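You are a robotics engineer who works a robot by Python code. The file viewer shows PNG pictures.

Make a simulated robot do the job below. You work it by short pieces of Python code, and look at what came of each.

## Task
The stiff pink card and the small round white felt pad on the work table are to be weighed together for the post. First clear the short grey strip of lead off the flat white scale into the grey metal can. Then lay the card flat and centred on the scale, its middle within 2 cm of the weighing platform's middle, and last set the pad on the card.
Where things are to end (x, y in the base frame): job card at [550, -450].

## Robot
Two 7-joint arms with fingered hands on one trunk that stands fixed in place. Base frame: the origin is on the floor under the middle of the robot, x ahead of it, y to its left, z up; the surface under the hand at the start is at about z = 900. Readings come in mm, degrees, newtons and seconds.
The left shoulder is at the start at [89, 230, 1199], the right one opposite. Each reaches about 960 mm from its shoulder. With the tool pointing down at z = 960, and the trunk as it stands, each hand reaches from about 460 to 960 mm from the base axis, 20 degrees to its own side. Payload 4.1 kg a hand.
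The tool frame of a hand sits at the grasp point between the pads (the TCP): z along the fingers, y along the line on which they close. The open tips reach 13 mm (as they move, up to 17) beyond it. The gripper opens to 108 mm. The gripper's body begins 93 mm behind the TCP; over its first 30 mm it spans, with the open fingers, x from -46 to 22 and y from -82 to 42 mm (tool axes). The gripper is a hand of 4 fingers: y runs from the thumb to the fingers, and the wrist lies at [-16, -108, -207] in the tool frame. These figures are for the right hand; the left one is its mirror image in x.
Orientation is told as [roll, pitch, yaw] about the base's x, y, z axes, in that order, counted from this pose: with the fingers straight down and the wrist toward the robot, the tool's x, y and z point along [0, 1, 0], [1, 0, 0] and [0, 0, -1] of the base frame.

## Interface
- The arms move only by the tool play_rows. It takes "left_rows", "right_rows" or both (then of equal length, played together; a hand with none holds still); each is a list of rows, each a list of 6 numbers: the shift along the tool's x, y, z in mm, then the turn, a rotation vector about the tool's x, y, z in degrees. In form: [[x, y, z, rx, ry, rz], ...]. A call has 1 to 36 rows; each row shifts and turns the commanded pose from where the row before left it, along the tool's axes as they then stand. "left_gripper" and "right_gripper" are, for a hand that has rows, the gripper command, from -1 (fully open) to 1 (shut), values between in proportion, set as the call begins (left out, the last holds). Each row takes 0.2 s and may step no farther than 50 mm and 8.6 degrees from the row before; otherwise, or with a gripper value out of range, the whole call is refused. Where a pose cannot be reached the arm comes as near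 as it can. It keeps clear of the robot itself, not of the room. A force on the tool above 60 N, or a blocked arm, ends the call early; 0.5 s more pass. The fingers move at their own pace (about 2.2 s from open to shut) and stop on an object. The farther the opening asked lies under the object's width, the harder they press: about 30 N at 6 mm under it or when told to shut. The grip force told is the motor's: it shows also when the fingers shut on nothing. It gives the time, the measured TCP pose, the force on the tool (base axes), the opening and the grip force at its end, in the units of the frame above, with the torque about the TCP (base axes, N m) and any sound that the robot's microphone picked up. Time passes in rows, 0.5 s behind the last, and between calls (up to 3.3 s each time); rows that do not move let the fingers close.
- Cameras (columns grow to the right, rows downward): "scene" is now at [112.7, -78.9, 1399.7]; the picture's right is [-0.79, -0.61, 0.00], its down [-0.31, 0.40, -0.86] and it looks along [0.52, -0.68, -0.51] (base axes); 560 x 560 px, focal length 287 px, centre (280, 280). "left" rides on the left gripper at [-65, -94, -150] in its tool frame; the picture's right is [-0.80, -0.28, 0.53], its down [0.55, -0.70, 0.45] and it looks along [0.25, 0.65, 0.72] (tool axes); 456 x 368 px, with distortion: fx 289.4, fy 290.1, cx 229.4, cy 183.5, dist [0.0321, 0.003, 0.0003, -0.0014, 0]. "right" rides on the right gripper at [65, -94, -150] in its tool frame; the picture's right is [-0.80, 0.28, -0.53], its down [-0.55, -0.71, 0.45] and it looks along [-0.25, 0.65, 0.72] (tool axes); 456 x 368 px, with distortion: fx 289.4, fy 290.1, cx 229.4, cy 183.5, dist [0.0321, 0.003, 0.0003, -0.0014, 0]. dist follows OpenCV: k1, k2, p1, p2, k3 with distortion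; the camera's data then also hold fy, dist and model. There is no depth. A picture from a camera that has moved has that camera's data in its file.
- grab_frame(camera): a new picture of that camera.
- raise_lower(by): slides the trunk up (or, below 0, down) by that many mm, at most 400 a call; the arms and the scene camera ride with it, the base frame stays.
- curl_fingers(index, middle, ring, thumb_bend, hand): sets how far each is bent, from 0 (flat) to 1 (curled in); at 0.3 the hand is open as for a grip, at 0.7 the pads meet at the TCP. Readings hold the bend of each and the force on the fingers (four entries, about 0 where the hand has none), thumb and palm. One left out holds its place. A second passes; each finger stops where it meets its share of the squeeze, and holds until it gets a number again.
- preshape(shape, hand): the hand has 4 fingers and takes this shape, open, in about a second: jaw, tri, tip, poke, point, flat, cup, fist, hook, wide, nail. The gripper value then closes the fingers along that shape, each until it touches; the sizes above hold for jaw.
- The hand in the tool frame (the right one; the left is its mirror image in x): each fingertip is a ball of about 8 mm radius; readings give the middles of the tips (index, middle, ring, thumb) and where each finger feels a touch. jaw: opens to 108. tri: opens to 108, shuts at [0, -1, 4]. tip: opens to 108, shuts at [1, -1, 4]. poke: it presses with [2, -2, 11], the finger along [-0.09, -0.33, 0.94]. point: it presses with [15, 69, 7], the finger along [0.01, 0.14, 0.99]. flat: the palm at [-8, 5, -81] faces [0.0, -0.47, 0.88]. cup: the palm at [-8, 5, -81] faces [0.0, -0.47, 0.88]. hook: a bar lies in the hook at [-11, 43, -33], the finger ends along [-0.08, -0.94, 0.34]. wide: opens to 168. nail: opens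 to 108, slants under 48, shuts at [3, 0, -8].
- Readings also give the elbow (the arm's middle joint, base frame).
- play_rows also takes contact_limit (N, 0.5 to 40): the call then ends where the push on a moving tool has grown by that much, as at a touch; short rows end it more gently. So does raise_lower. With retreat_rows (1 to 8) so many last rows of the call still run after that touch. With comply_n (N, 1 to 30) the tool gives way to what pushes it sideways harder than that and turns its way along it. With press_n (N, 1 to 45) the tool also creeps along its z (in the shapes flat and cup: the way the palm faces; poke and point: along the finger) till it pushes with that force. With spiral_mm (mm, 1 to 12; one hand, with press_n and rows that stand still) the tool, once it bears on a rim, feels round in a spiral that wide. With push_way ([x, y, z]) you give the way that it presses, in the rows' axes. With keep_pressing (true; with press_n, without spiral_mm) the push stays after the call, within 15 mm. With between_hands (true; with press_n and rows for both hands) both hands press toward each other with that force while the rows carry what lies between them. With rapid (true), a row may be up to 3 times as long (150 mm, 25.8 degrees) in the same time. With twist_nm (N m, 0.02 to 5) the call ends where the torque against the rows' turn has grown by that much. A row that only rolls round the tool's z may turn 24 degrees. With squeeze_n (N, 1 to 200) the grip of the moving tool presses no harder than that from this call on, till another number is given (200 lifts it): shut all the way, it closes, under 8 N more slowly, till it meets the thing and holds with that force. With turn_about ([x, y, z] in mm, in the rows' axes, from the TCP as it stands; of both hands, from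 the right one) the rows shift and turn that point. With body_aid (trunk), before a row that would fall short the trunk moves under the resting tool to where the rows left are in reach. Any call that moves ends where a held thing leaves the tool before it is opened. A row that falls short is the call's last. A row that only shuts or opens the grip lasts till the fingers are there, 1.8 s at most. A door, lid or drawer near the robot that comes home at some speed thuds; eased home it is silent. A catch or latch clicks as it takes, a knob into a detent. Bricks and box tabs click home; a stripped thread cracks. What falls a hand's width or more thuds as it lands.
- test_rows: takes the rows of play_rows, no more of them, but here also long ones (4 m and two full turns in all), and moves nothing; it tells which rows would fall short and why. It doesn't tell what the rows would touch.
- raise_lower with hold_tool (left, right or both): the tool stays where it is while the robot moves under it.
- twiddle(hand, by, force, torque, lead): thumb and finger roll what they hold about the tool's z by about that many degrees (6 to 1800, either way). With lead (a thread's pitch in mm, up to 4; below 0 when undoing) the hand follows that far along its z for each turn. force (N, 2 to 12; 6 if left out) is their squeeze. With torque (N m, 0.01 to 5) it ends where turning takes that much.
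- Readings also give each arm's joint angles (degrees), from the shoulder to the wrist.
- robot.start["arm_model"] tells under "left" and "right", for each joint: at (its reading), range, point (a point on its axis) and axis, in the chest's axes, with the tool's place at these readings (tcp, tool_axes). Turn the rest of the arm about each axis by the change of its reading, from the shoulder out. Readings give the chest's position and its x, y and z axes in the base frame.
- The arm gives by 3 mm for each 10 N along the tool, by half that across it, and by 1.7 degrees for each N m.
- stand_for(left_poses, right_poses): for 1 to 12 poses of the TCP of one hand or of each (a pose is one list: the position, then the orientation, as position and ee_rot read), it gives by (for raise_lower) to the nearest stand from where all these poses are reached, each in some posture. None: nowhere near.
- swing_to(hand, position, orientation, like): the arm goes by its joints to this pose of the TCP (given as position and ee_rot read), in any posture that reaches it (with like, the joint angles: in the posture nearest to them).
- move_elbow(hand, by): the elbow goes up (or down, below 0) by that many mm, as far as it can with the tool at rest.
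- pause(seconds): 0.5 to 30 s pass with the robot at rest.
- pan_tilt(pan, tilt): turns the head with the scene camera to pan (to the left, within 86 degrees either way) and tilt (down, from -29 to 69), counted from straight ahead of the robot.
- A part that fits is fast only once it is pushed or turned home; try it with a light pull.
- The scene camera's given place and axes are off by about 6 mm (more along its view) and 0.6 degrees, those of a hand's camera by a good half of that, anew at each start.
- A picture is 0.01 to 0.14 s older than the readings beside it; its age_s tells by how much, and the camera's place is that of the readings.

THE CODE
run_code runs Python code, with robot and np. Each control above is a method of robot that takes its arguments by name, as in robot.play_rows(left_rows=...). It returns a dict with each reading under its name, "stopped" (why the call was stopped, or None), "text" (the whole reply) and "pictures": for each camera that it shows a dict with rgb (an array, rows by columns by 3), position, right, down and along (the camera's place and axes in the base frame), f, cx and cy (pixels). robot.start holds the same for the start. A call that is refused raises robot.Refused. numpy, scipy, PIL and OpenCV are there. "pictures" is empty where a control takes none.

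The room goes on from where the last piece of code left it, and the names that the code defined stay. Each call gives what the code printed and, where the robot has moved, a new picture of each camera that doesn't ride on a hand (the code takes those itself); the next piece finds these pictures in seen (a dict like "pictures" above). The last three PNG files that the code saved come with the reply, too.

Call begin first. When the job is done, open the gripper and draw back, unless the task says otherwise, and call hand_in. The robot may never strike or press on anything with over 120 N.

Request:
begin()

```text
The code runs in /workdir/runs/start0.
t: 0.0
left_position: [620.4, -125.5, 1251.4]
left_ee_rot: [0.1, 0.2, -0.1]
left_contact_force: [0.1, -0.6, 0.7]
left_torque: [-0.03, -0.01, 0.03]
left_width: 107.7
left_finger_force: 0.0
left_shape: jaw
left_bend: [0.3, 0.3, 0.3, 0.3]
left_finger forces: [0.0, 0.0, 0.0, 0.0, 0.0, 0.0]
left_fingertips: [[-8.7, 60.6, 4.3], [9.9, 61.0, 3.8], [28.0, 61.8, -0.1], [7.1, -60.5, 2.1]]
left_joint angles: [117.5, 26.6, -68.6, 66.3, -99.9, 92.1, -115.5]
left_elbow: [422.0, 206.6, 1385.5]
right_position: [405.5, -487.5, 1273.2]
right_ee_rot: [0.1, 0.1, 0.0]
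right_contact_force: [-0.1, 0.5, 0.2]
right_torque: [-0.01, 0.0, 0.0]
right_width: 107.9
right_finger_force: 0.0
right_shape: jaw
right_bend: [0.3, 0.3, 0.3, 0.3]
right_finger forces: [0.0, 0.0, 0.1, 0.1, 0.1, 0.0]
right_fingertips: [[8.9, 60.5, 4.1], [-9.6, 62.3, 4.0], [-27.7, 61.8, 0.0], [-6.9, -61.4, 2.3]]
right_joint angles: [4.9, 94.6, 51.2, 121.8, 102.7, -104.1, 37.5]
right_elbow: [96.2, -616.1, 1225.2]
trunk travel left (down, up): [-675.0, 265.0]
chest position: [4.2, -1.7, 1168.3]
chest axes: [[1.0, -0.0004, -0.0033], [0.0004, 1.0, 0.0024], [0.0033, -0.0024, 1.0]]
head pan, tilt: [-52.4, 30.5]
at 0 s; pictures: scene
```

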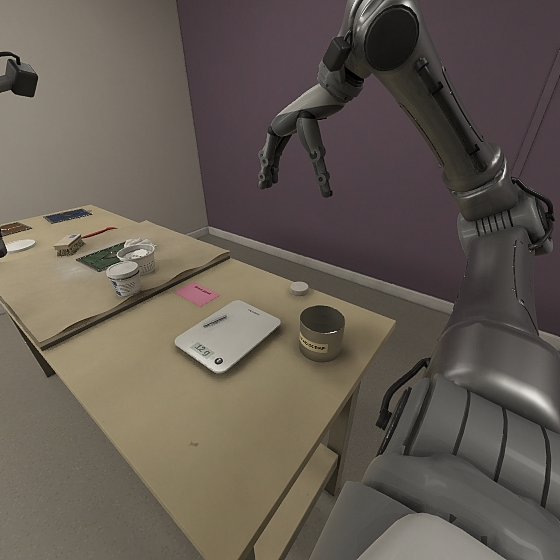

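```python
from PIL import Image
import cv2, json
print(robot.start.keys())
for k,v in robot.start.items():
    if k not in('pictures','text'): print(k,v)
def save(p,name,scale=2,crop=None):
    im=Image.fromarray(np.asarray(p['rgb']).astype(np.uint8))
    if crop: im=im.crop(crop)
    im=im.resize((int(im.width*scale),int(im.height*scale)),Image.LANCZOS); im.save(name)
s=robot.start['pictures']['scene']
print({k:v for k,v in s.items() if k!='rgb'})
save(s,'a.png',4,(140,240,400,420))
r=robot.grab_frame(camera='right'); print(r.keys()); 
p=r['pictures']['right']; print({k:v for k,v in p.items() if k!='rgb'}); save(p,'b.png')
l=robot.grab_frame(camera='left')['pictures']['left']; save(l,'c.png')
```

```text
dict_keys(['stopped', 'text', 't', 'left_position', 'left_ee_rot', 'left_contact_force', 'left_torque', 'left_width', 'left_finger_force', 'left_shape', 'left_bend', 'left_finger forces', 'left_fingertips', 'left_joint angles', 'left_elbow', 'right_position', 'right_ee_rot', 'right_contact_force', 'right_torque', 'right_width', 'right_finger_force', 'right_shape', 'right_bend', 'right_finger forces', 'right_fingertips', 'right_joint angles', 'right_elbow', 'trunk travel left (down, up)', 'chest position', 'chest axes', 'head pan, tilt', 'pictures', 'arm_model'])
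stopped None
t 0.0
left_position [620.4, -125.5, 1251.4]
left_ee_rot [0.1, 0.2, -0.1]
left_contact_force [0.1, -0.6, 0.7]
left_torque [-0.03, -0.01, 0.03]
left_width 107.7
left_finger_force 0.0
left_shape jaw
left_bend [0.3, 0.3, 0.3, 0.3]
left_finger forces [0.0, 0.0, 0.0, 0.0, 0.0, 0.0]
left_fingertips [[-8.7, 60.6, 4.3], [9.9, 61.0, 3.8], [28.0, 61.8, -0.1], [7.1, -60.5, 2.1]]
left_joint angles [117.5, 26.6, -68.6, 66.3, -99.9, 92.1, -115.5]
left_elbow [422.0, 206.6, 1385.5]
right_position [405.5, -487.5, 1273.2]
right_ee_rot [0.1, 0.1, 0.0]
right_contact_force [-0.1, 0.5, 0.2]
right_torque [-0.01, 0.0, 0.0]
right_width 107.9
right_finger_force 0.0
right_shape jaw
right_bend [0.3, 0.3, 0.3, 0.3]
right_finger forces [0.0, 0.0, 0.1, 0.1, 0.1, 0.0]
right_fingertips [[8.9, 60.5, 4.1], [-9.6, 62.3, 4.0], [-27.7, 61.8, 0.0], [-6.9, -61.4, 2.3]]
right_joint angles [4.9, 94.6, 51.2, 121.8, 102.7, -104.1, 37.5]
right_elbow [96.2, -616.1, 1225.2]
trunk travel left (down, up) [-675.0, 265.0]
chest position [4.2, -1.7, 1168.3]
chest axes [[1.0, -0.0004, -0.0033], [0.0004, 1.0, 0.0024], [0.0033, -0.0024, 1.0]]
head pan, tilt [-52.4, 30.5]
arm_model {'left': {'at': [117.51, 26.64, -68.59, 66.34, -99.88, 92.11, -115.53], 'range': [[-66.0, 170.0], [-23.0, 147.0], [-147.0, 147.0], [2.0, 144.0], [-164.0, 164.0], [-115.0, 115.0], [-172.0, 172.0]], 'point': [[66.2, 168.5, 0.1], [85.4, 232.8, 30.4], [185.7, 235.5, 86.3], [418.7, 210.4, 220.1], [478.1, 128.5, 263.9], [503.2, -101.9, 294.3], [536.5, -102.1, 250.5]], 'axis': [[0.001, -0.9561, -0.2932], [-0.4647, -0.26, 0.8464], [-0.8733, -0.0234, -0.4867], [0.4861, -0.1102, -0.8669], [-0.3199, 0.9007, -0.2939], [0.7178, 0.4329, 0.5454], [-0.6062, 0.0033, 0.7953]], 'slides': [False, False, False, False, False, False, False], 'tcp': [612.5, -119.0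, 88.0], 'tool_axes': [[0.0004, 1.0, -0.0039], [1.0, -0.0003, 0.0055], [0.0055, -0.0039, -1.0]]}, 'right': {'at': [4.86, 94.6, 51.19, 121.82, 102.67, -104.14, 37.48], 'range': [[-66.0, 170.0], [-23.0, 147.0], [-147.0, 147.0], [2.0, 144.0], [-164.0, 164.0], [-115.0, 115.0], [-172.0, 172.0]], 'point': [[66.2, -162.8, 0.9], [68.0, -236.4, 1.2], [70.1, -350.8, 10.8], [92.6, -615.4, 59.2], [151.3, -578.1, 144.7], [287.0, -496.7, 316.8], [320.4, -496.9, 273.0]], 'axis': [[-0.001, -0.9546, 0.2978], [-0.9961, -0.0253, -0.0842], [0.0182, -0.9963, 0.0834], [-0.8301, 0.0314, 0.5567], [0.4639, 0.5927, 0.6584], [0.4838, -0.7921, 0.3722], [0.6063, -0.0034, -0.7953]], 'slides': [False, False, False, False, False, False, False], 'tcp': [396.4, -481.4, 110.3], 'tool_axes': [[0.0001, 1.0, -0.0042], [1.0, -0.0001, 0.0056], [0.0056, -0.0042, -1.0]]}}
{'position': array([ 112.7,  -78.9, 1399.7]), 'right': array([-0.7924, -0.61  ,  0.0011]), 'down': array([-0.3125,  0.4044, -0.8596]), 'along': array([ 0.5239, -0.6815, -0.511 ]), 'f': 287.1, 'cx': 280.0, 'cy': 280.0, 'age_s': 0.035}
dict_keys(['stopped', 'text', 'taken', 'pictures'])
{'position': array([ 310.6, -422.3, 1422.7]), 'right': array([ 0.2836, -0.798 ,  0.5319]), 'down': array([-0.706 , -0.549 , -0.4474]), 'along': array([ 0.649 , -0.2486, -0.719 ]), 'f': 289.4, 'cx': 229.4, 'cy': 183.5, 'fy': 290.1, 'dist': array([ 0.0321,  0.003 ,  0.0003, -0.0014,  0.    ]), 'model': 'radial', 'age_s': 0.027}
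at 0 s; pictures: a.png, b.png, c.png
```

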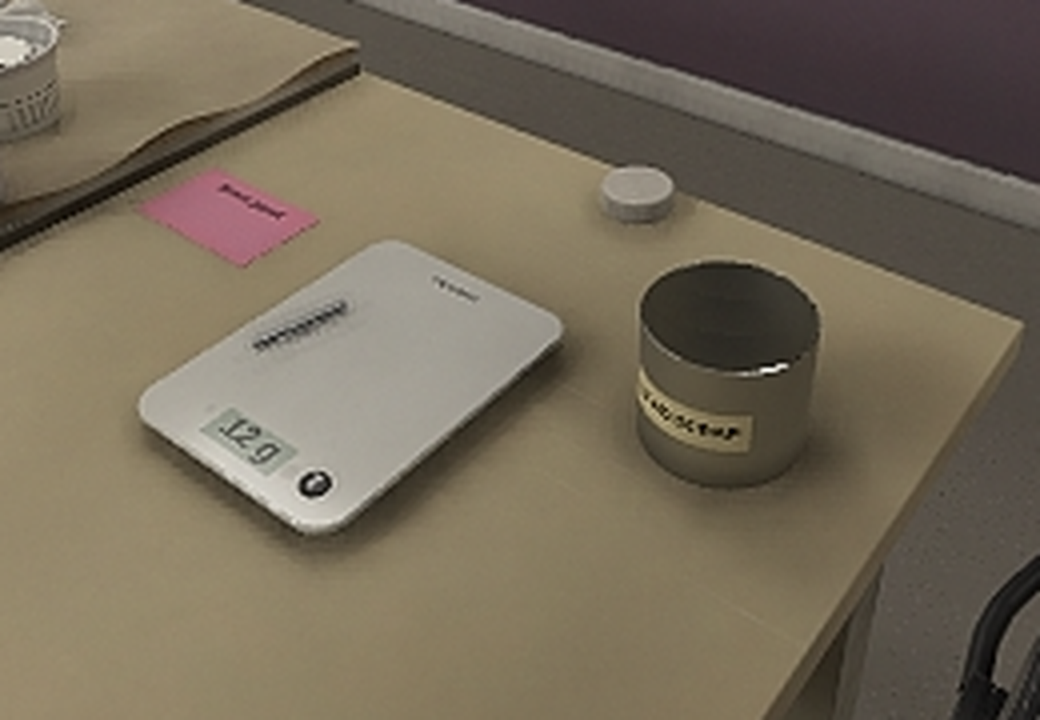

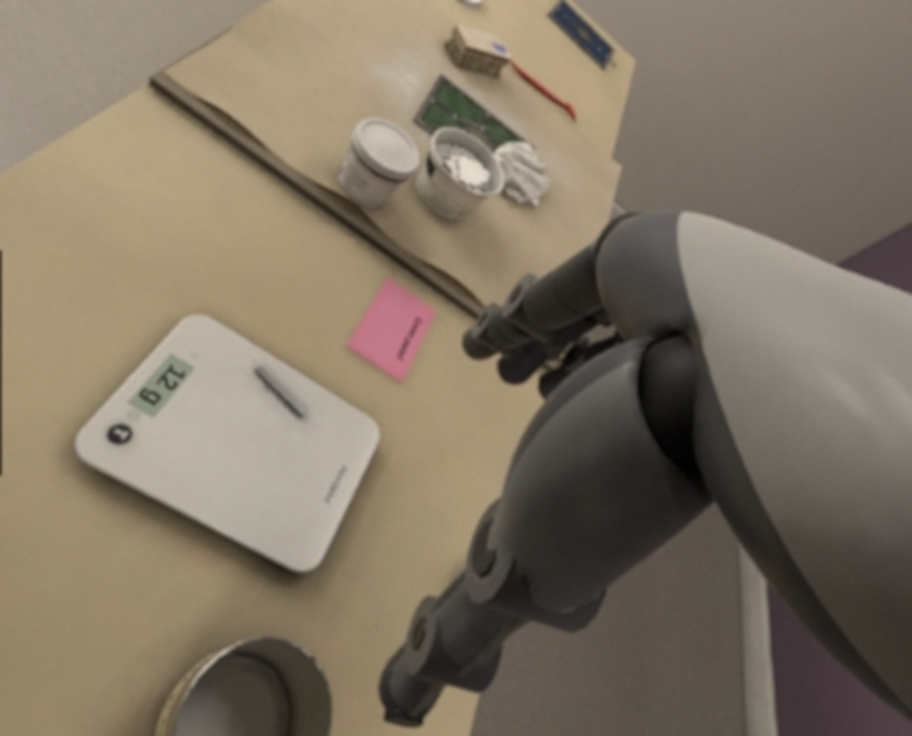

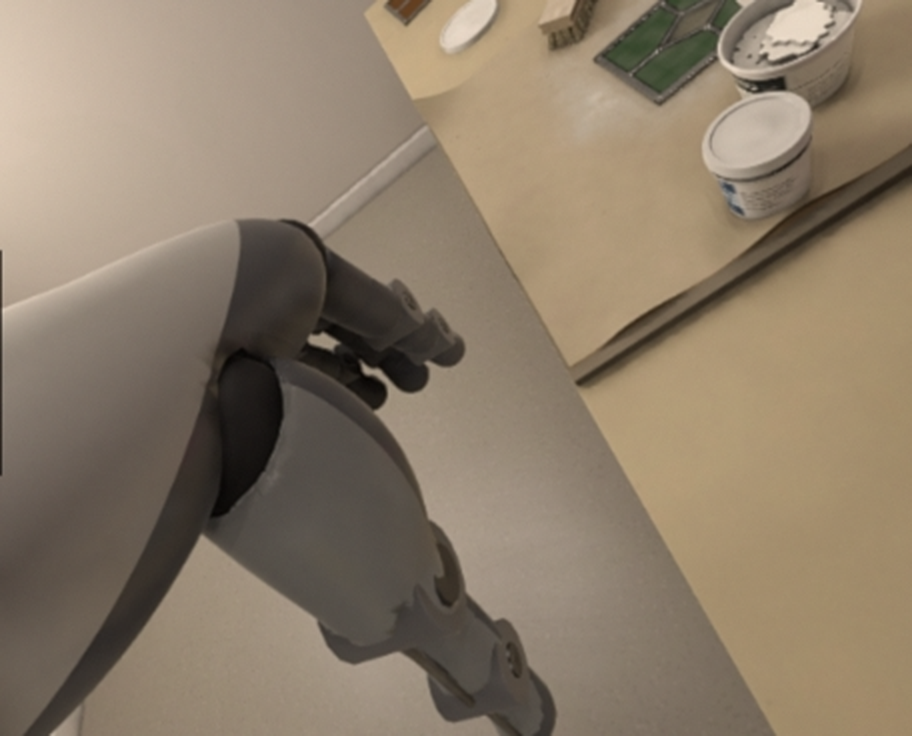

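```python
from scipy.spatial.transform import Rotation as Ro
def ray(p,u,v):
    if 'dist' in p:
        K=np.array([[p['f'],0,p['cx']],[0,p['fy'],p['cy']],[0,0,1]])
        x,y=cv2.undistortPoints(np.array([[[u,v]]],float),K,np.array(p['dist'],float))[0,0]
    else: x,y=(u-p['cx'])/p['f'],(v-p['cy'])/p['f']
    d=np.array(p['along'])+x*np.array(p['right'])+y*np.array(p['down'])
    return np.array(p['position'],float),d/np.linalg.norm(d)
def hit(p,u,v,z):
    o,d=ray(p,u,v); return o+d*(z-o[2])/d[2]
def proj(p,P):
    d=np.array(P,float)-p['position']; c=np.array([d@p['right'],d@p['down'],d@p['along']])
    if 'dist' in p:
        K=np.array([[p['f'],0,p['cx']],[0,p['fy'],p['cy']],[0,0,1]])
        return cv2.projectPoints(c[None],np.zeros(3),np.zeros(3),K,np.array(p['dist'],float))[0].ravel()
    return np.array([p['cx']+p['f']*c[0]/c[2],p['cy']+p['f']*c[1]/c[2]])
def tri(obs):
    A=np.zeros((3,3));b=np.zeros(3)
    for p,u,v in obs:
        o,d=ray(p,u,v);M=np.eye(3)-np.outer(d,d);A+=M;b+=M@o
    X=np.linalg.solve(A,b)
    return X.round(1),[np.round(proj(p,X)-[u,v],1) for p,u,v in obs]
np.set_printoptions(suppress=True,precision=2,linewidth=150)
S0=s;R0=p
def sc(x,y): return (S0,140+x/4-.5,240+y/4-.5)
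def rr(x,y): return (R0,x/2-.5,y/2-.5)
for n,a,b in [('card1',sc(138,210),rr(391,277)),('card2',sc(216,169),rr(437,312)),('card3',sc(321,219),rr(402,381)),('card4',sc(243,267),rr(348,344)),('strip1',sc(254,347),rr(257,369)),('strip2',sc(348,305),rr(302,416)),('btn',sc(315,484),rr(119,433))]:
    print(n,tri([a,b]),hit(*a,900),hit(*b,900))
for n,a,z in [('pad',sc(637,185),912),('padb',sc(637,207),900),('cantop',sc(729,317),980),('canb',sc(722,440),900),('corner',sc(1022,322),900),('edge',sc(360,72),900),('edge2',sc(770,719),900),
  ('sc',sc(130,410),920),('sc',sc(385,232),920),('sc',sc(575,322),920),('sc',sc(318,540),920)]:
    print(n,hit(*a,z))
```

```text
card1 (array([ 831.5, -471.4,  910.8]), [array([-0.2, -0.2]), array([-0.1,  0.3])]) [ 846.18 -480.04  900.  ] [ 843.5  -472.18  900.  ]
card2 (array([ 822.9, -541.4,  917.3]), [array([0.1, 0. ]), array([ 0. , -0.1])]) [ 848.59 -557.97  900.  ] [ 840.19 -545.49  900.  ]
card3 (array([ 696.2, -538.8,  922.2]), [array([-0.4, -0.2]), array([-0.1,  0.6])]) [ 721.37 -560.12  900.  ] [ 714.87 -543.44  900.  ]
card4 (array([ 702. , -468.5,  915.8]), [array([-0.6, -0.3]), array([-0.1,  0.8])]) [ 718.74 -481.34  900.  ] [ 716.43 -469.23  900.  ]
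strip1 (array([ 609.8, -406.8,  929.1]), [array([-0.1, -0. ]), array([-0. ,  0.1])]) [ 640.32 -427.08  900.  ] [ 627.63 -405.8   900.  ]
strip2 (array([ 585.4, -464.2,  939.2]), [array([-0.4, -0.2]), array([-0.1,  0.6])]) [ 624.04 -497.15  900.  ] [ 608.88 -467.07  900.  ]
btn (array([ 495.5, -352.5,  927.7]), [array([-0.8, -0.3]), array([-0.2,  1.3])]) [ 515.72 -369.12  900.  ] [ 507.77 -347.54  900.  ]
pad [ 542.91 -737.52  912.  ]
padb [ 534.68 -726.21  900.  ]
cantop [ 358.08 -558.03  980.  ]
canb [ 347.53 -543.61  900.  ]
corner [ 241.89 -768.21  900.  ]
edge [ 887.05 -761.07  900.  ]
edge2 [ 235.94 -399.84  900.  ]
sc [ 631.94 -329.88  920.  ]
sc [ 646.38 -557.98  920.  ]
sc [ 471.2 -559.6  920. ]
sc [ 468.71 -331.86  920.  ]
at 0 s; pictures: none, as the robot has not moved
```

```python
B0=np.array([[0,1,0],[1,0,0],[0,0,-1]],float).T
def Rm(e): return Ro.from_euler('xyz',e,degrees=True).as_matrix()@B0
def eul(R): return Ro.from_matrix(R@B0.T).as_euler('xyz',degrees=True)
ST=dict(robot.start)
def upd(r):
    for k,v in r.items():
        if k not in('pictures',): ST[k]=v
    return r
def pose(h='right'): return np.array(ST[h+'_position'],float),Rm(ST[h+'_ee_rot'])
def mkrows(P0,R0,P1,R1,step=30,ang=6,nmin=1):
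    rv=Ro.from_matrix(R0.T@R1).as_rotvec(); d=np.array(P1,float)-P0
    n=int(max(nmin,np.ceil(np.linalg.norm(d)/step),np.ceil(np.degrees(np.linalg.norm(rv))/ang)))
    rows=[];R=R0.copy()
    for i in range(n):
        rows.append([float(x) for x in list(R.T@d/n)+list(np.degrees(rv/n))]); R=R@Ro.from_rotvec(rv/n).as_matrix()
    return rows
def show(r,h='right'):
    print('t',r.get('t'),'stop:',r.get('stopped'),'| pos',r.get(h+'_position'),'rot',r.get(h+'_ee_rot'),'F',r.get(h+'_contact_force'),'T',r.get(h+'_torque'),'w',r.get(h+'_width'),'gf',r.get(h+'_finger_force'),'ff',r.get(h+'_finger forces'))
    for l in r['text'].split('\n'):
        if any(w in l.lower() for w in('sound','heard','short','micro','touch')): print('  >',l)
def goto(P,e=None,h='right',step=30,ang=6,nmin=1,grip=None,test=False,quiet=False,**kw):
    P0,R0=pose(h); R1=R0 if e is None else (Rm(e) if np.size(e)==3 else e)
    rows=mkrows(P0,R0,P,R1,step,ang,nmin)
    if test:
        t=robot.test_rows(**{h+'_rows':rows[:36]}); print(t['text']); return t
    for i in range(0,len(rows),36):
        a={h+'_rows':rows[i:i+36]}
        if grip is not None: a[h+'_gripper']=grip
        r=upd(robot.play_rows(**a,**kw))
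        if r['stopped']: break
    if not quiet: show(r,h)
    return r
def rel(d,**kw):
    h=kw.get('h','right'); return goto(pose(h)[0]+np.array(d,float),**kw)
PICS={}
def snap(name,cam='right',scale=2,crop=None):
    p=robot.grab_frame(camera=cam)['pictures'][cam]; PICS[name]=p; save(p,name+'.png',scale,crop); return p
goto([520,-480,1090],[0,0,0],test=True)
r=goto([520,-480,1090],[0,0,0]); print(r['text'])
snap('v1')
```

```text
every row is in reach
right fingertips at the last pose, as now bent (base frame): [[579.0, -470.0, 1087.0], [580.0, -489.0, 1087.0], [580.0, -507.0, 1091.0], [457.0, -486.0, 1089.0]]
t 2.9 stop: None | pos [519.2, -477.4, 1089.7] rot [0.0, -0.1, -0.1] F [-0.4, 0.0, -0.2] T [-0.02, 0.04, 0.01] w 107.9 gf 0.0 ff [0.1, 0.1, 0.0, 0.0, 0.0, 0.1]
t: 2.9
left_position: [620.5, -125.2, 1251.4]
left_ee_rot: [0.1, 0.2, -0.1]
left_contact_force: [0.4, 0.7, 0.4]
left_torque: [0.04, 0.06, 0.0]
left_width: 107.7
left_finger_force: 0.0
left_shape: jaw
left_bend: [0.3, 0.3, 0.3, 0.3]
left_finger forces: [0.0, 0.1, 0.0, 0.0, 0.1, 0.0]
left_fingertips: [[-8.7, 60.6, 4.3], [9.9, 61.0, 3.8], [28.0, 61.8, -0.1], [7.1, -60.5, 2.1]]
left_joint angles: [117.3, 26.6, -68.7, 66.8, -100.0, 92.0, -115.2]
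left_elbow: [425.2, 206.3, 1390.4]
right_position: [519.2, -477.4, 1089.7]
right_ee_rot: [0.0, -0.1, -0.1]
right_contact_force: [-0.4, 0.0, -0.2]
right_torque: [-0.02, 0.04, 0.01]
right_width: 107.9
right_finger_force: 0.0
right_shape: jaw
right_bend: [0.3, 0.3, 0.3, 0.3]
right_finger forces: [0.1, 0.1, 0.0, 0.0, 0.0, 0.1]
right_fingertips: [[8.9, 60.5, 4.1], [-9.6, 62.3, 4.0], [-27.7, 61.8, 0.0], [-6.9, -61.4, 2.3]]
right_joint angles: [1.9, 92.5, 15.5, 127.1, 78.9, -73.1, 40.3]
right_elbow: [104.2, -623.0, 1197.2]
right joints allow a turn about the tool's z of: [130.0, -200.0]
trunk travel left (down, up): [-675.0, 265.0]
chest position: [5.2, -2.6, 1171.9]
chest axes: [[1.0, 0.0, -0.0034], [0.0, 1.0, 0.0024], [0.0034, -0.0024, 1.0]]
head pan, tilt: [-52.4, 30.5]
at 3 s; pictures: scene, v1.png
```

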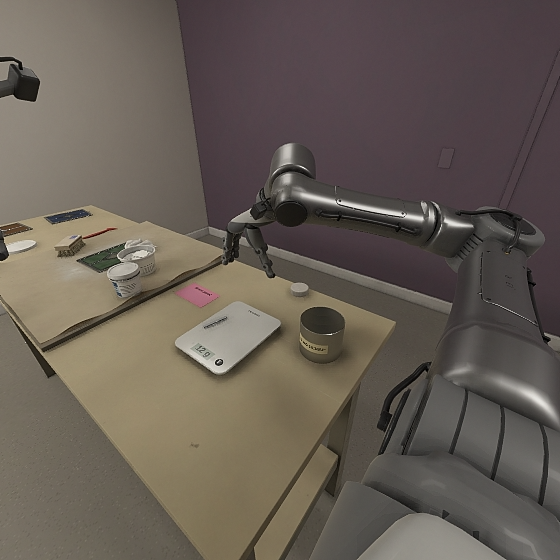

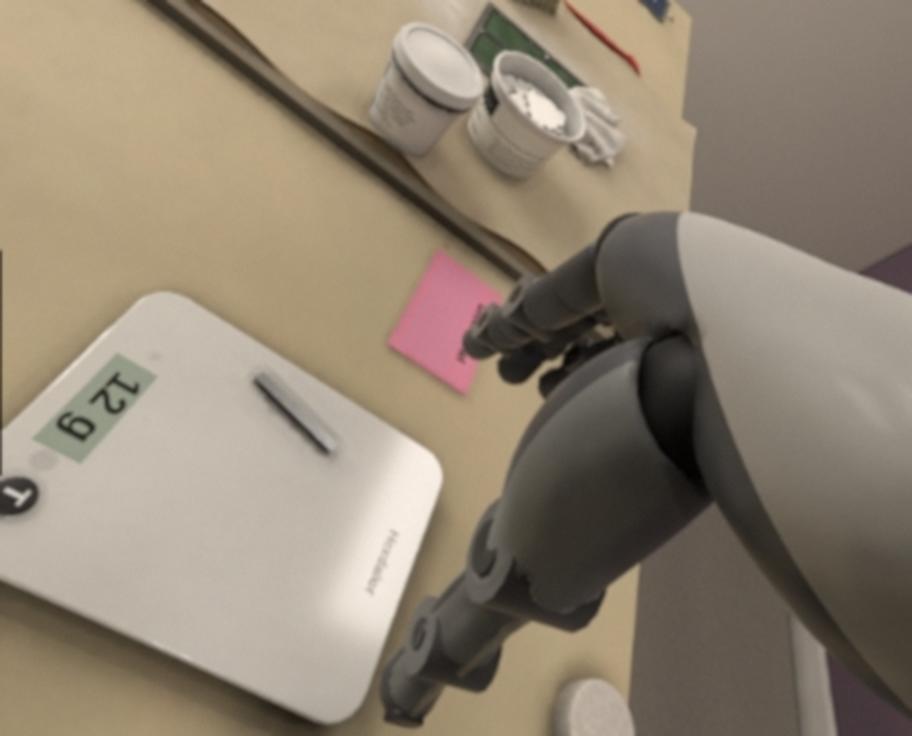

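```python
goto([600,-590,1060],[0,0,0]); snap('v2')
goto([720,-600,1040],[0,15,0]); snap('v3')
goto([640,-530,1060],[0,20,0]); snap('v4')
```

```text
t 4.4 stop: None | pos [595.8, -590.6, 1061.7] rot [0.0, 0.1, 0.1] F [0.6, -0.3, 0.7] T [-0.03, -0.04, -0.01] w 107.9 gf 0.1 ff [0.1, 0.1, 0.0, 0.1, 0.0, 0.1]
t 6.3 stop: None | pos [725.9, -598.9, 1039.6] rot [-0.2, 15.2, 0.0] F [0.1, -0.3, -0.1] T [-0.03, 0.02, 0.0] w 107.9 gf 0.2 ff [0.0, 0.0, 0.0, 0.0, 0.1, 0.0]
t 8.2 stop: None | pos [634.9, -531.1, 1062.5] rot [0.1, 19.4, 0.2] F [0.3, 0.9, 0.7] T [0.01, 0.02, -0.01] w 107.9 gf 0.1 ff [0.0, 0.0, 0.1, 0.0, 0.0, 0.0]
at 8 s; pictures: scene, v2.png, v3.png, v4.png
```

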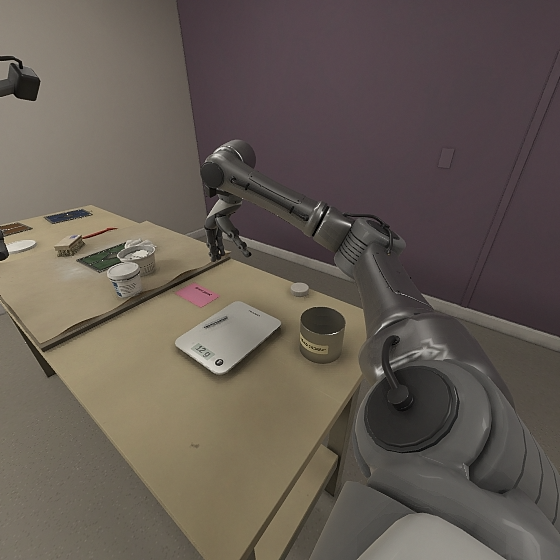

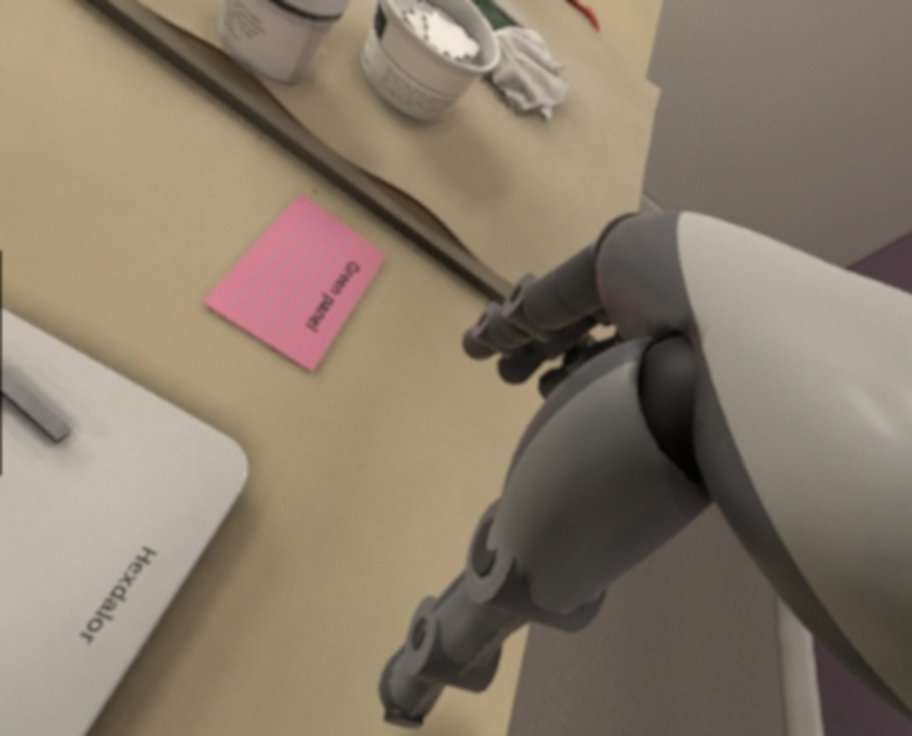

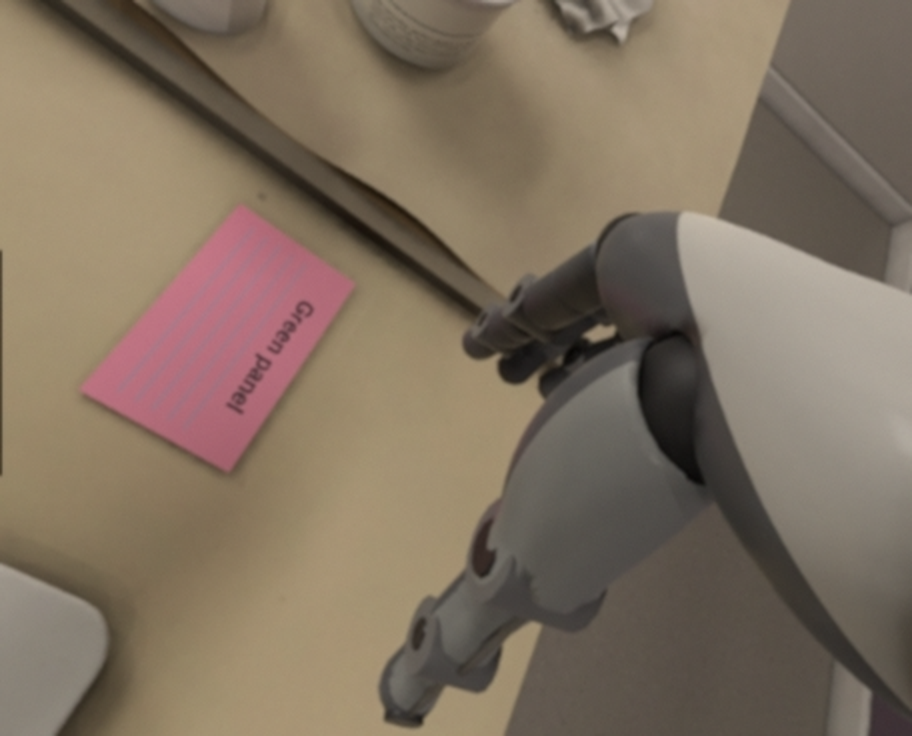

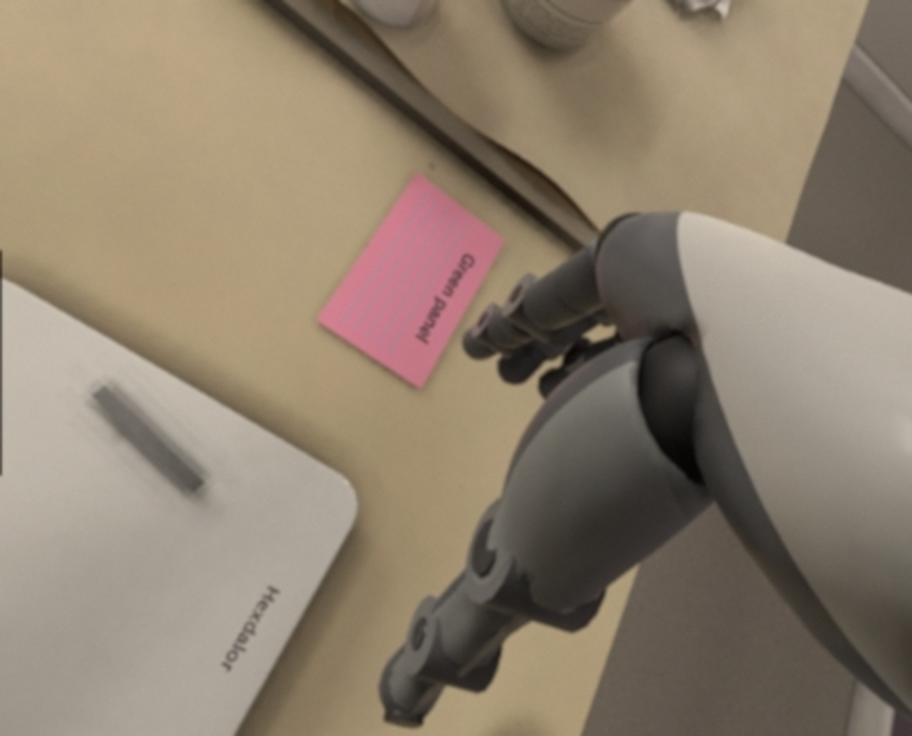

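```python
def o(n,x,y,s=2): return (PICS[n],x/s-.5,y/s-.5)
PICS['r0']=R0
for n,ob in [('c1',[o('r0',391,277),o('v1',440,250),o('v2',304,195),o('v3',243,205),o('v4',419,173)]),
 ('c2',[o('r0',437,312),o('v2',386,258),o('v3',355,286),o('v4',504,240)]),
 ('c3',[o('r0',402,381),o('v1',465,394),o('v2',313,371),o('v3',230,472),o('v4',420,388)]),
 ('c4',[o('r0',348,344),o('v1',388,343),o('v2',205,302),o('v3',81,391),o('v4',319,321)]),
 ('s1',[o('r0',259,368),o('v1',259,376),o('v4',101,390)]),
 ('s2',[o('r0',304,414),o('v1',333,448),o('v2',62,432),o('v4',198,486)]),
 ('H',[o('v1',392,533),o('v2',150,551),o('v4',273,590)]),
 ]:
    print(n,tri(ob))
r=upd(robot.pause(seconds=1)); show(r)
r=upd(robot.pause(seconds=1)); show(r)
```

```text
c1 (array([ 835.4, -470.7,  902.5]), [array([-1.2,  1. ]), array([0.6, 0.4]), array([-0.6, -1.7]), array([-0.2, -1. ]), array([2.1, 0.2])])
c2 (array([ 835.4, -544.3,  900. ]), [array([-0.9,  0.9]), array([-0.3, -1.8]), array([ 0.3, -0.8]), array([1.8, 1. ])])
c3 (array([ 711.1, -543. ,  901.2]), [array([-0.5,  0.9]), array([0.6, 0.9]), array([-0.8, -1.8]), array([-1.2, -0.9]), array([ 1.9, -0.2])])
c4 (array([ 710.8, -469.5,  901.8]), [array([-0.6,  1.4]), array([1. , 0.5]), array([-0.8, -1.7]), array([-1.3, -1.3]), array([ 1.4, -0.6])])
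s1 (array([ 616.1, -406.2,  921.5]), [array([-0.8, -0.2]), array([ 1., -0.]), array([0.3, 0.4])])
s2 (array([ 600.3, -466.1,  919.7]), [array([-0.1,  0.1]), array([0.2, 0.4]), array([-1.3, -0.7]), array([ 0.9, -0.2])])
H (array([ 574.9, -525. ,  912.5]), [array([0.2, 0.8]), array([-1.7, -0.7]), array([ 1.2, -0.3])])
t 9.2 stop: None | pos [635.2, -530.9, 1062.4] rot [0.0, 19.6, 0.0] F [-0.5, 0.2, 0.5] T [0.01, 0.01, 0.0] w 107.9 gf 0.0 ff [0.0, 0.1, 0.0, 0.0, 0.0, 0.0]
t 10.2 stop: None | pos [635.2, -530.9, 1062.4] rot [0.0, 19.6, 0.0] F [0.0, 0.1, 0.6] T [-0.02, -0.02, 0.04] w 107.9 gf 0.0 ff [0.0, 0.0, 0.0, 0.0, 0.1, 0.0]
at 10 s; pictures: scene
```

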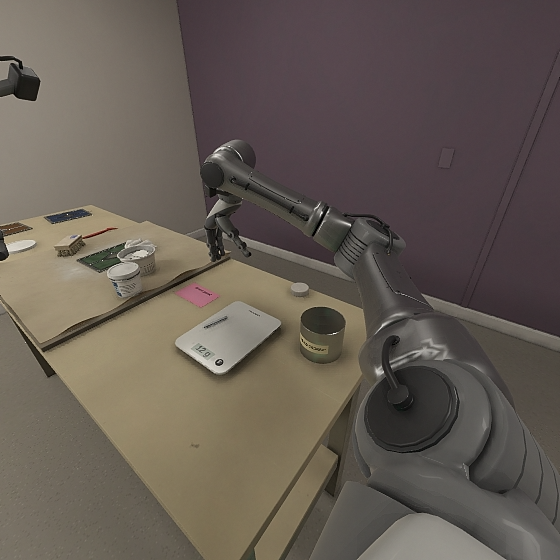

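```python
goto([560,-730,1060],[0,20,0]); snap('v5')
goto([400,-650,1090],[0,20,0]); snap('v6')
goto([520,-480,1090],[0,20,0]); snap('v7')
```

```text
t 12.4 stop: None | pos [562.0, -732.3, 1058.0] rot [0.0, 20.0, 0.1] F [0.5, -1.3, 0.3] T [-0.01, 0.0, -0.02] w 107.9 gf 0.1 ff [0.1, 0.0, 0.0, 0.0, 0.1, 0.0]
t 14.4 stop: None | pos [399.4, -649.0, 1089.7] rot [0.0, 20.0, 0.0] F [0.8, -0.1, 0.0] T [0.01, 0.02, -0.05] w 108.0 gf 0.0 ff [0.0, 0.0, 0.1, 0.0, 0.0, 0.0]
t 16.3 stop: None | pos [522.8, -478.8, 1091.0] rot [-0.2, 20.4, 0.0] F [0.0, -0.7, -0.9] T [0.04, 0.03, 0.03] w 108.0 gf 0.1 ff [0.1, 0.0, 0.0, 0.0, 0.0, 0.1]
at 16 s; pictures: scene, v5.png, v6.png, v7.png
```

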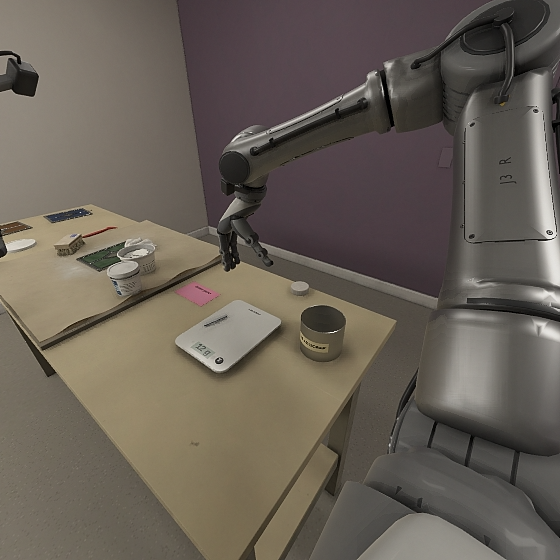

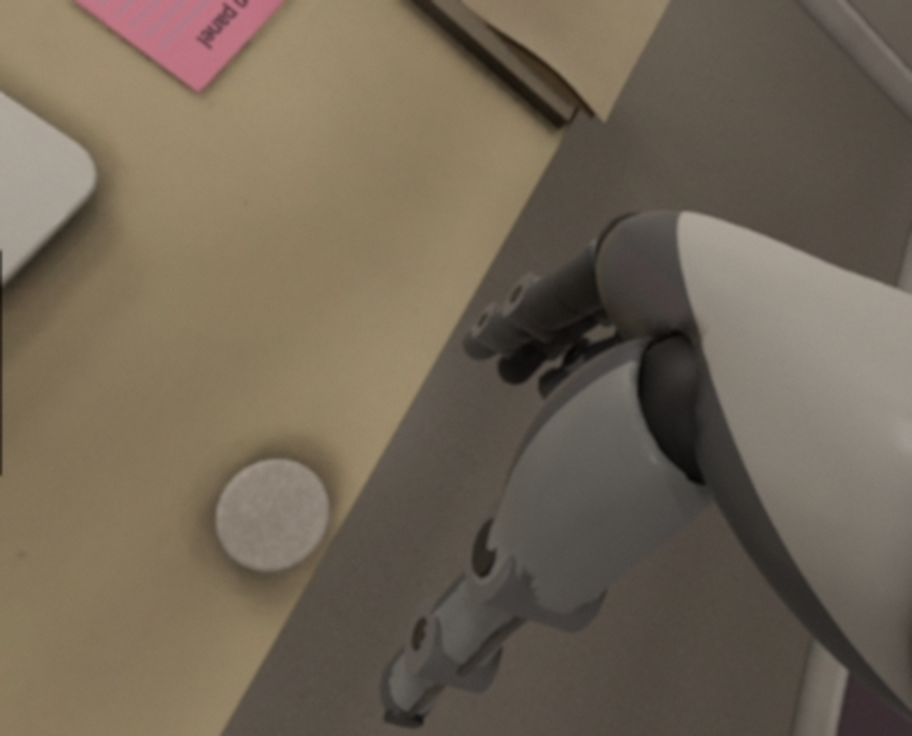

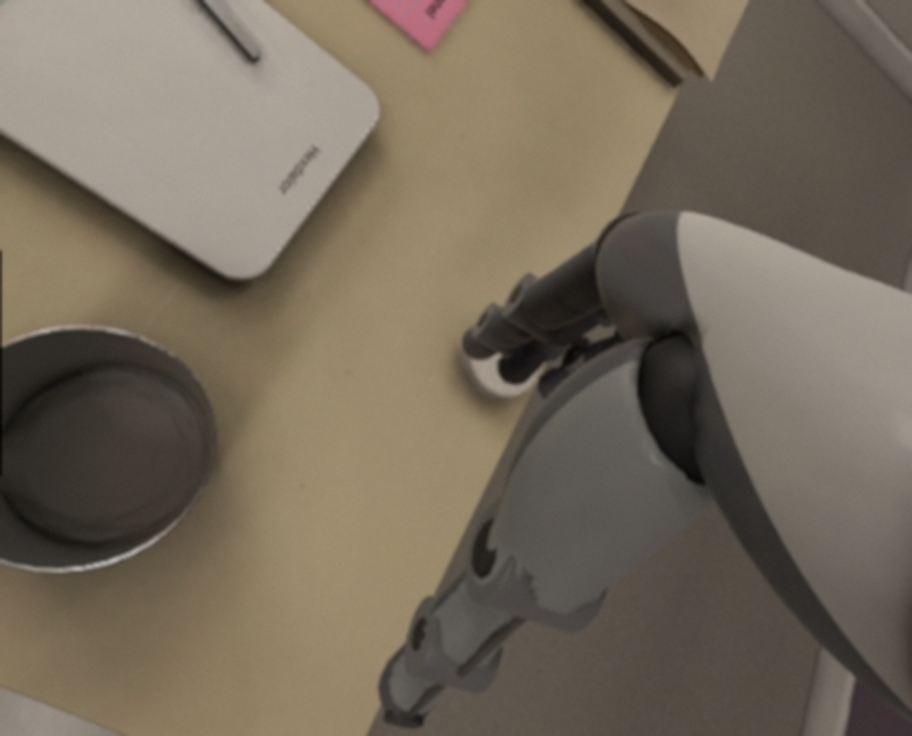

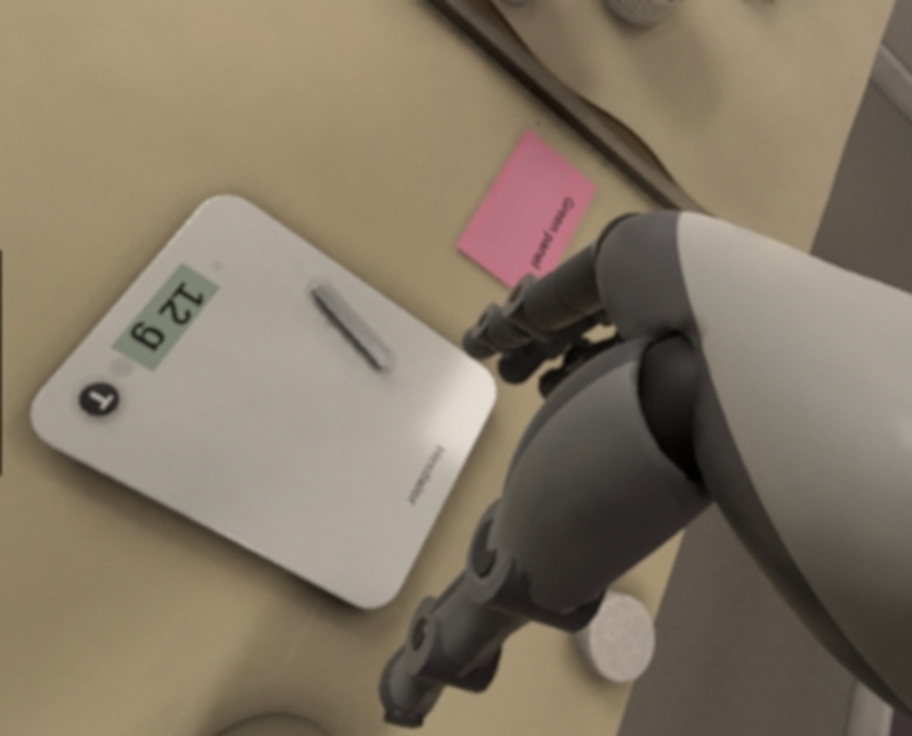

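```python
from PIL import ImageDraw
def ortho(p,z,x0,x1,y0,y1,res=2,name=None,grid=20):
    # image up = +x, left = +y
    xs=np.arange(x1,x0,-1/res); ys=np.arange(y1,y0,-1/res)
    X,Y=np.meshgrid(xs,ys,indexing='ij'); P=np.stack([X,Y,np.full_like(X,z)],-1)-p['position']
    c=np.stack([P@p['right'],P@p['down'],P@p['along']],-1)
    x=c[...,0]/c[...,2];y=c[...,1]/c[...,2]
    if 'dist' in p:
        k1,k2,p1,p2,k3=p['dist'];r2=x*x+y*y;f=1+k1*r2+k2*r2*r2
        x,y=x*f+2*p1*x*y+p2*(r2+2*x*x),y*f+p1*(r2+2*y*y)+2*p2*x*y
    u=p['cx']+p['f']*x;v=p['cy']+p.get('fy',p['f'])*y
    u[c[...,2]<=0]=-9
    im=Image.fromarray(cv2.remap(np.asarray(p['rgb']).astype(np.uint8),u.astype(np.float32),v.astype(np.float32),cv2.INTER_CUBIC))
    if grid:
        d=ImageDraw.Draw(im,'RGBA')
        for gx in range(int(np.ceil(x0/grid))*grid,int(x1)+1,grid):
            d.line([(0,(x1-gx)*res),(im.width,(x1-gx)*res)],fill=(0,0,255,50)); d.text((1,(x1-gx)*res),str(gx),fill=(255,0,0,255))
        for gy in range(int(np.ceil(y0/grid))*grid,int(y1)+1,grid):
            d.line([((y1-gy)*res,0),((y1-gy)*res,im.height)],fill=(0,0,255,50)); d.text(((y1-gy)*res+1,1),str(gy),fill=(255,0,0,255))
    if name: im.save(name)
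    return im
def side(ims,name):
    W=sum(i.width for i in ims);H=max(i.height for i in ims);o_=Image.new('RGB',(W,H));x=0
    for i in ims:o_.paste(i,(x,0));x+=i.width
    o_.save(name)
for n,ob in [('btn',[o('r0',119,433),o('v1',17,495),o('v7',99,399)]),
 ('disp1',[o('r0',171,353),o('v1',120,353),o('v7',185,263)]),
 ('disp2',[o('r0',154,416),o('v1',81,462),o('v7',152,371)]),
 ('H',[o('v1',392,533),o('v2',150,551),o('v4',273,590),o('v6',315,149),o('v7',440,449)]),
 ('s2',[o('r0',304,414),o('v1',333,448),o('v2',62,432),o('v4',198,486),o('v6',256,55),o('v7',385,364)]),
 ('pad',[o('v5',273,514),o('v7',617,637),sc(637,185)]),
 ]: print(n,tri(ob))
ortho(PICS['v7'],917,440,680,-580,-300,3,'a.png')
ortho(PICS['r0'],900,240,920,-800,-100,1.3,'b.png',50)
ortho(S0,900,200,920,-800,-100,1.3,'c.png',50)
for z in (970,980,990,1000):
    pts=np.array([hit(*o('v6',*q),z)[:2] for q in [(80,326),(160,350),(214,435),(180,518),(70,570),(2,559),(2,343)]])
    A=np.c_[2*pts,np.ones(len(pts))];sol=np.linalg.lstsq(A,(pts**2).sum(1),rcond=None)[0];print(z,sol[:2],np.sqrt(sol[2]+sol[:2]@sol[:2]),hit(*sc(729,317),z))
```

```text
btn (array([ 498.5, -352.3,  925.7]), [array([0.8, 0.1]), array([-1.,  1.]), array([-0.6, -1. ])])
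disp1 (array([ 580. , -342. ,  926.8]), [array([0.7, 0.4]), array([-0.1,  0.5]), array([-1.1, -1.1])])
disp2 (array([ 521.9, -364. ,  930.4]), [array([0.3, 0.1]), array([0.2, 0.5]), array([-0.7, -0.6])])
H (array([ 574.4, -525.3,  911.9]), [array([0.1, 1.4]), array([-1.9,  0.2]), array([1. , 0.3]), array([ 0.5, -0.3]), array([-0.1, -1.2])])
s2 (array([ 600. , -466.1,  917.9]), [array([-0.4,  0.6]), array([-0.4,  1.2]), array([-1.6,  0.4]), array([0.7, 0.1]), array([ 0.6, -1.2]), array([ 0.8, -1.3])])
pad (array([ 528. , -702.3,  927.5]), [array([-2.1,  2.4]), array([6.5, 4.2]), array([-2.3,  2.1])])
970 [ 356.3  -535.88] 50.297543007151226 [ 363.92 -569.45  970.  ]
980 [ 356.53 -537.51] 48.575614112688775 [ 358.08 -558.03  980.  ]
990 [ 356.76 -539.15] 46.853685218230616 [ 352.23 -546.61  990.  ]
1000 [ 356.99 -540.78] 45.131756323771434 [ 346.38 -535.2  1000.  ]
at 16 s; pictures: a.png, b.png, c.png
```

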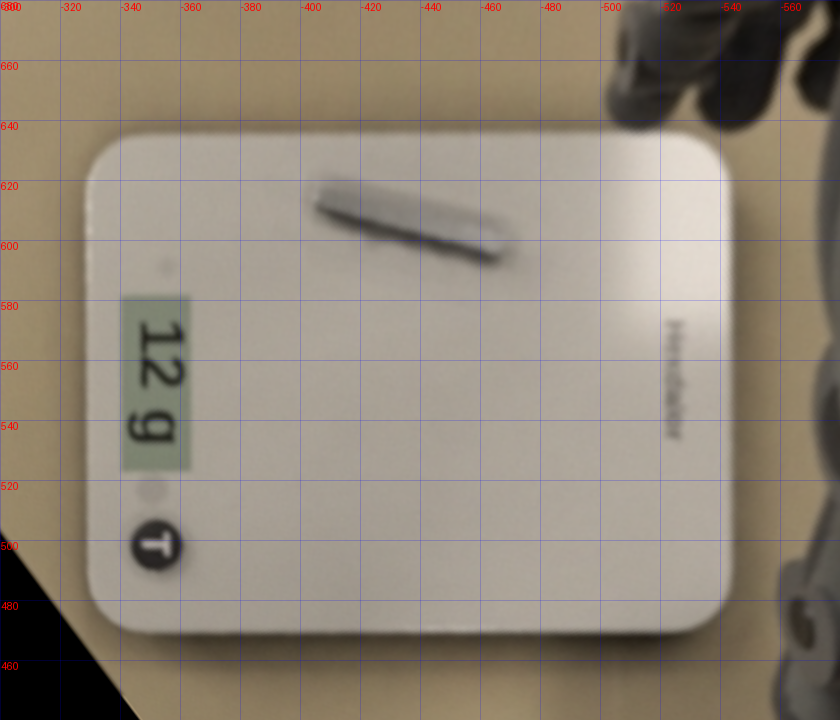

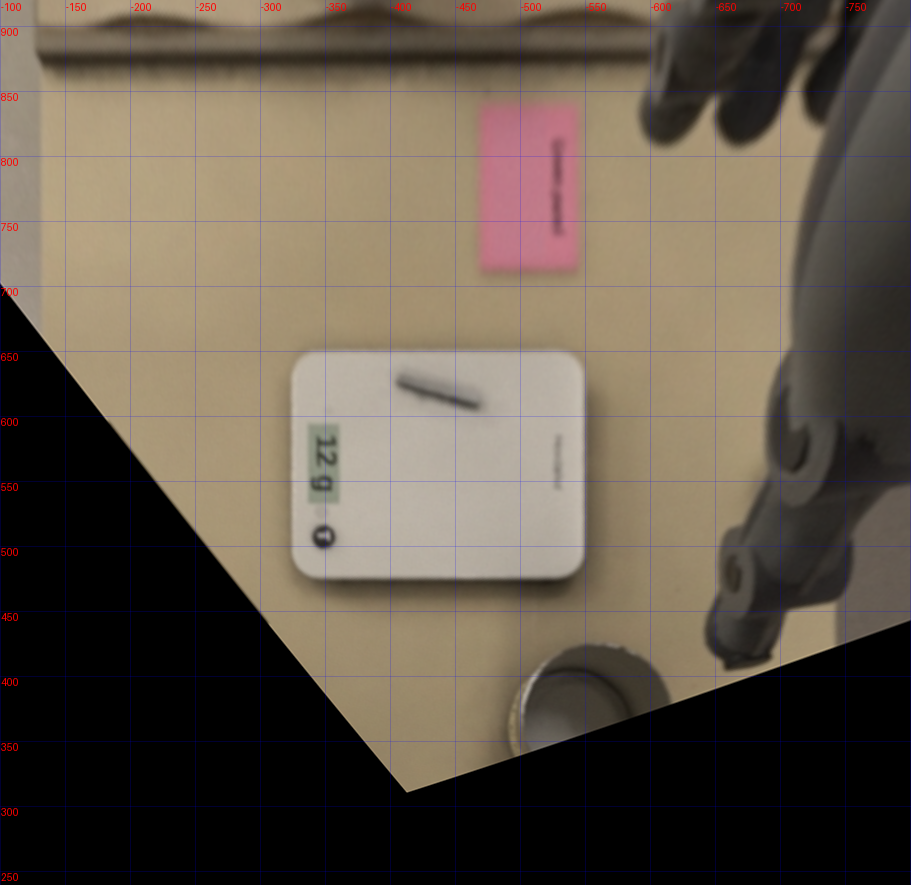

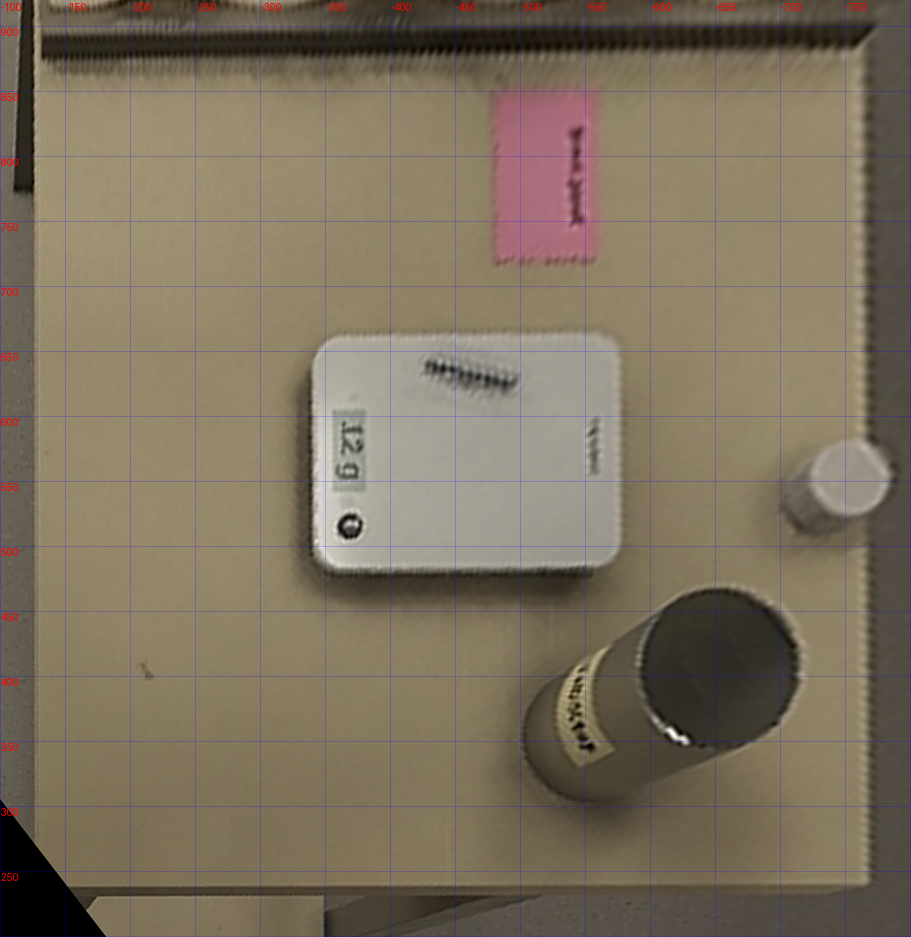

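```python
goto([605,-436,1010],[0,0,-15.5])
r=upd(robot.preshape(shape='nail',hand='right')); show(r); print(r['right_fingertips'],r['right_bend'])
def grip(g,n=5,h='right',**kw):
    r=upd(robot.play_rows(**{h+'_rows':[[0]*6]*n,h+'_gripper':g},**kw)); show(r,h); print(r[h+'_fingertips'],r[h+'_bend']); return r
r=grip(0.55); print(r['text'])
snap('v8')
```

```text
t 17.8 stop: None | pos [603.2, -435.5, 1008.9] rot [0.2, -0.4, -15.9] F [0.3, 0.8, 0.0] T [-0.02, 0.02, -0.01] w 108.0 gf 0.1 ff [0.0, 0.1, 0.0, 0.0, 0.0, 0.0]
t 18.7 stop: None | pos [602.7, -435.2, 1009.0] rot [0.4, -0.4, -15.8] F [0.6, -0.2, -0.2] T [0.01, 0.0, -0.01] w 104.0 gf 0.1 ff [0.0, 0.0, 0.0, 0.0, 0.1, 0.1]
[[0.4, 58.5, 3.8], [-10.3, -2.9, -45.1], [-26.8, -7.8, -57.2], [-6.9, -61.4, 2.3]] [0.32, 0.9, 0.93, 0.31]
t 21.4 stop: None | pos [602.8, -435.3, 1008.9] rot [0.4, -0.4, -15.8] F [0.2, 1.0, -0.6] T [-0.01, -0.03, 0.0] w 24.6 gf 0.1 ff [0.1, 0.1, 0.0, 0.0, 0.1, 0.1]
[[1.9, 19.5, -7.7], [-9.5, -3.6, -51.1], [-26.5, -7.7, -58.8], [-0.6, -19.5, -9.1]] [0.7, 0.93, 0.95, 0.3]
t: 21.4
left_position: [620.3, -126.3, 1251.0]
left_ee_rot: [0.1, 0.2, -0.1]
left_contact_force: [-0.3, 0.4, 0.2]
left_mean force: [0.12, 0.05, -0.12]
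left_torque: [0.04, 0.02, -0.02]
left_width: 107.7
left_finger_force: 0.0
left_shape: jaw
left_bend: [0.3, 0.3, 0.3, 0.3]
left_finger forces: [0.1, 0.1, 0.0, 0.0, 0.0, 0.0]
left_fingertips: [[-8.7, 60.6, 4.3], [9.9, 61.0, 3.8], [28.0, 61.8, -0.1], [7.1, -60.5, 2.1]]
left_joint angles: [117.6, 26.6, -68.6, 66.4, -99.8, 92.2, -115.5]
left_elbow: [422.2, 209.3, 1388.6]
right_position: [602.8, -435.3, 1008.9]
right_ee_rot: [0.4, -0.4, -15.8]
right_contact_force: [0.2, 1.0, -0.6]
right_mean force: [0.0, 0.04, 0.11]
right_torque: [-0.01, -0.03, 0.0]
right_width: 24.6
right_finger_force: 0.1
right_shape: nail
right_bend: [0.7, 0.93, 0.95, 0.3]
right_finger forces: [0.1, 0.1, 0.0, 0.0, 0.1, 0.1]
right_fingertips: [[1.9, 19.5, -7.7], [-9.5, -3.6, -51.1], [-26.5, -7.7, -58.8], [-0.6, -19.5, -9.1]]
right_joint angles: [-43.0, 135.2, 21.6, 118.9, 59.8, -33.7, 90.9]
right_elbow: [206.6, -520.7, 1385.2]
right joints allow a turn about the tool's z of: [70.0, -20.0]
trunk travel left (down, up): [-675.0, 265.0]
chest position: [3.9, -2.0, 1168.2]
chest axes: [[1.0, 0.0, -0.0039], [0.0, 1.0, 0.002], [0.0039, -0.002, 1.0]]
head pan, tilt: [-52.4, 30.5]
at 21 s; pictures: scene, v8.png
```

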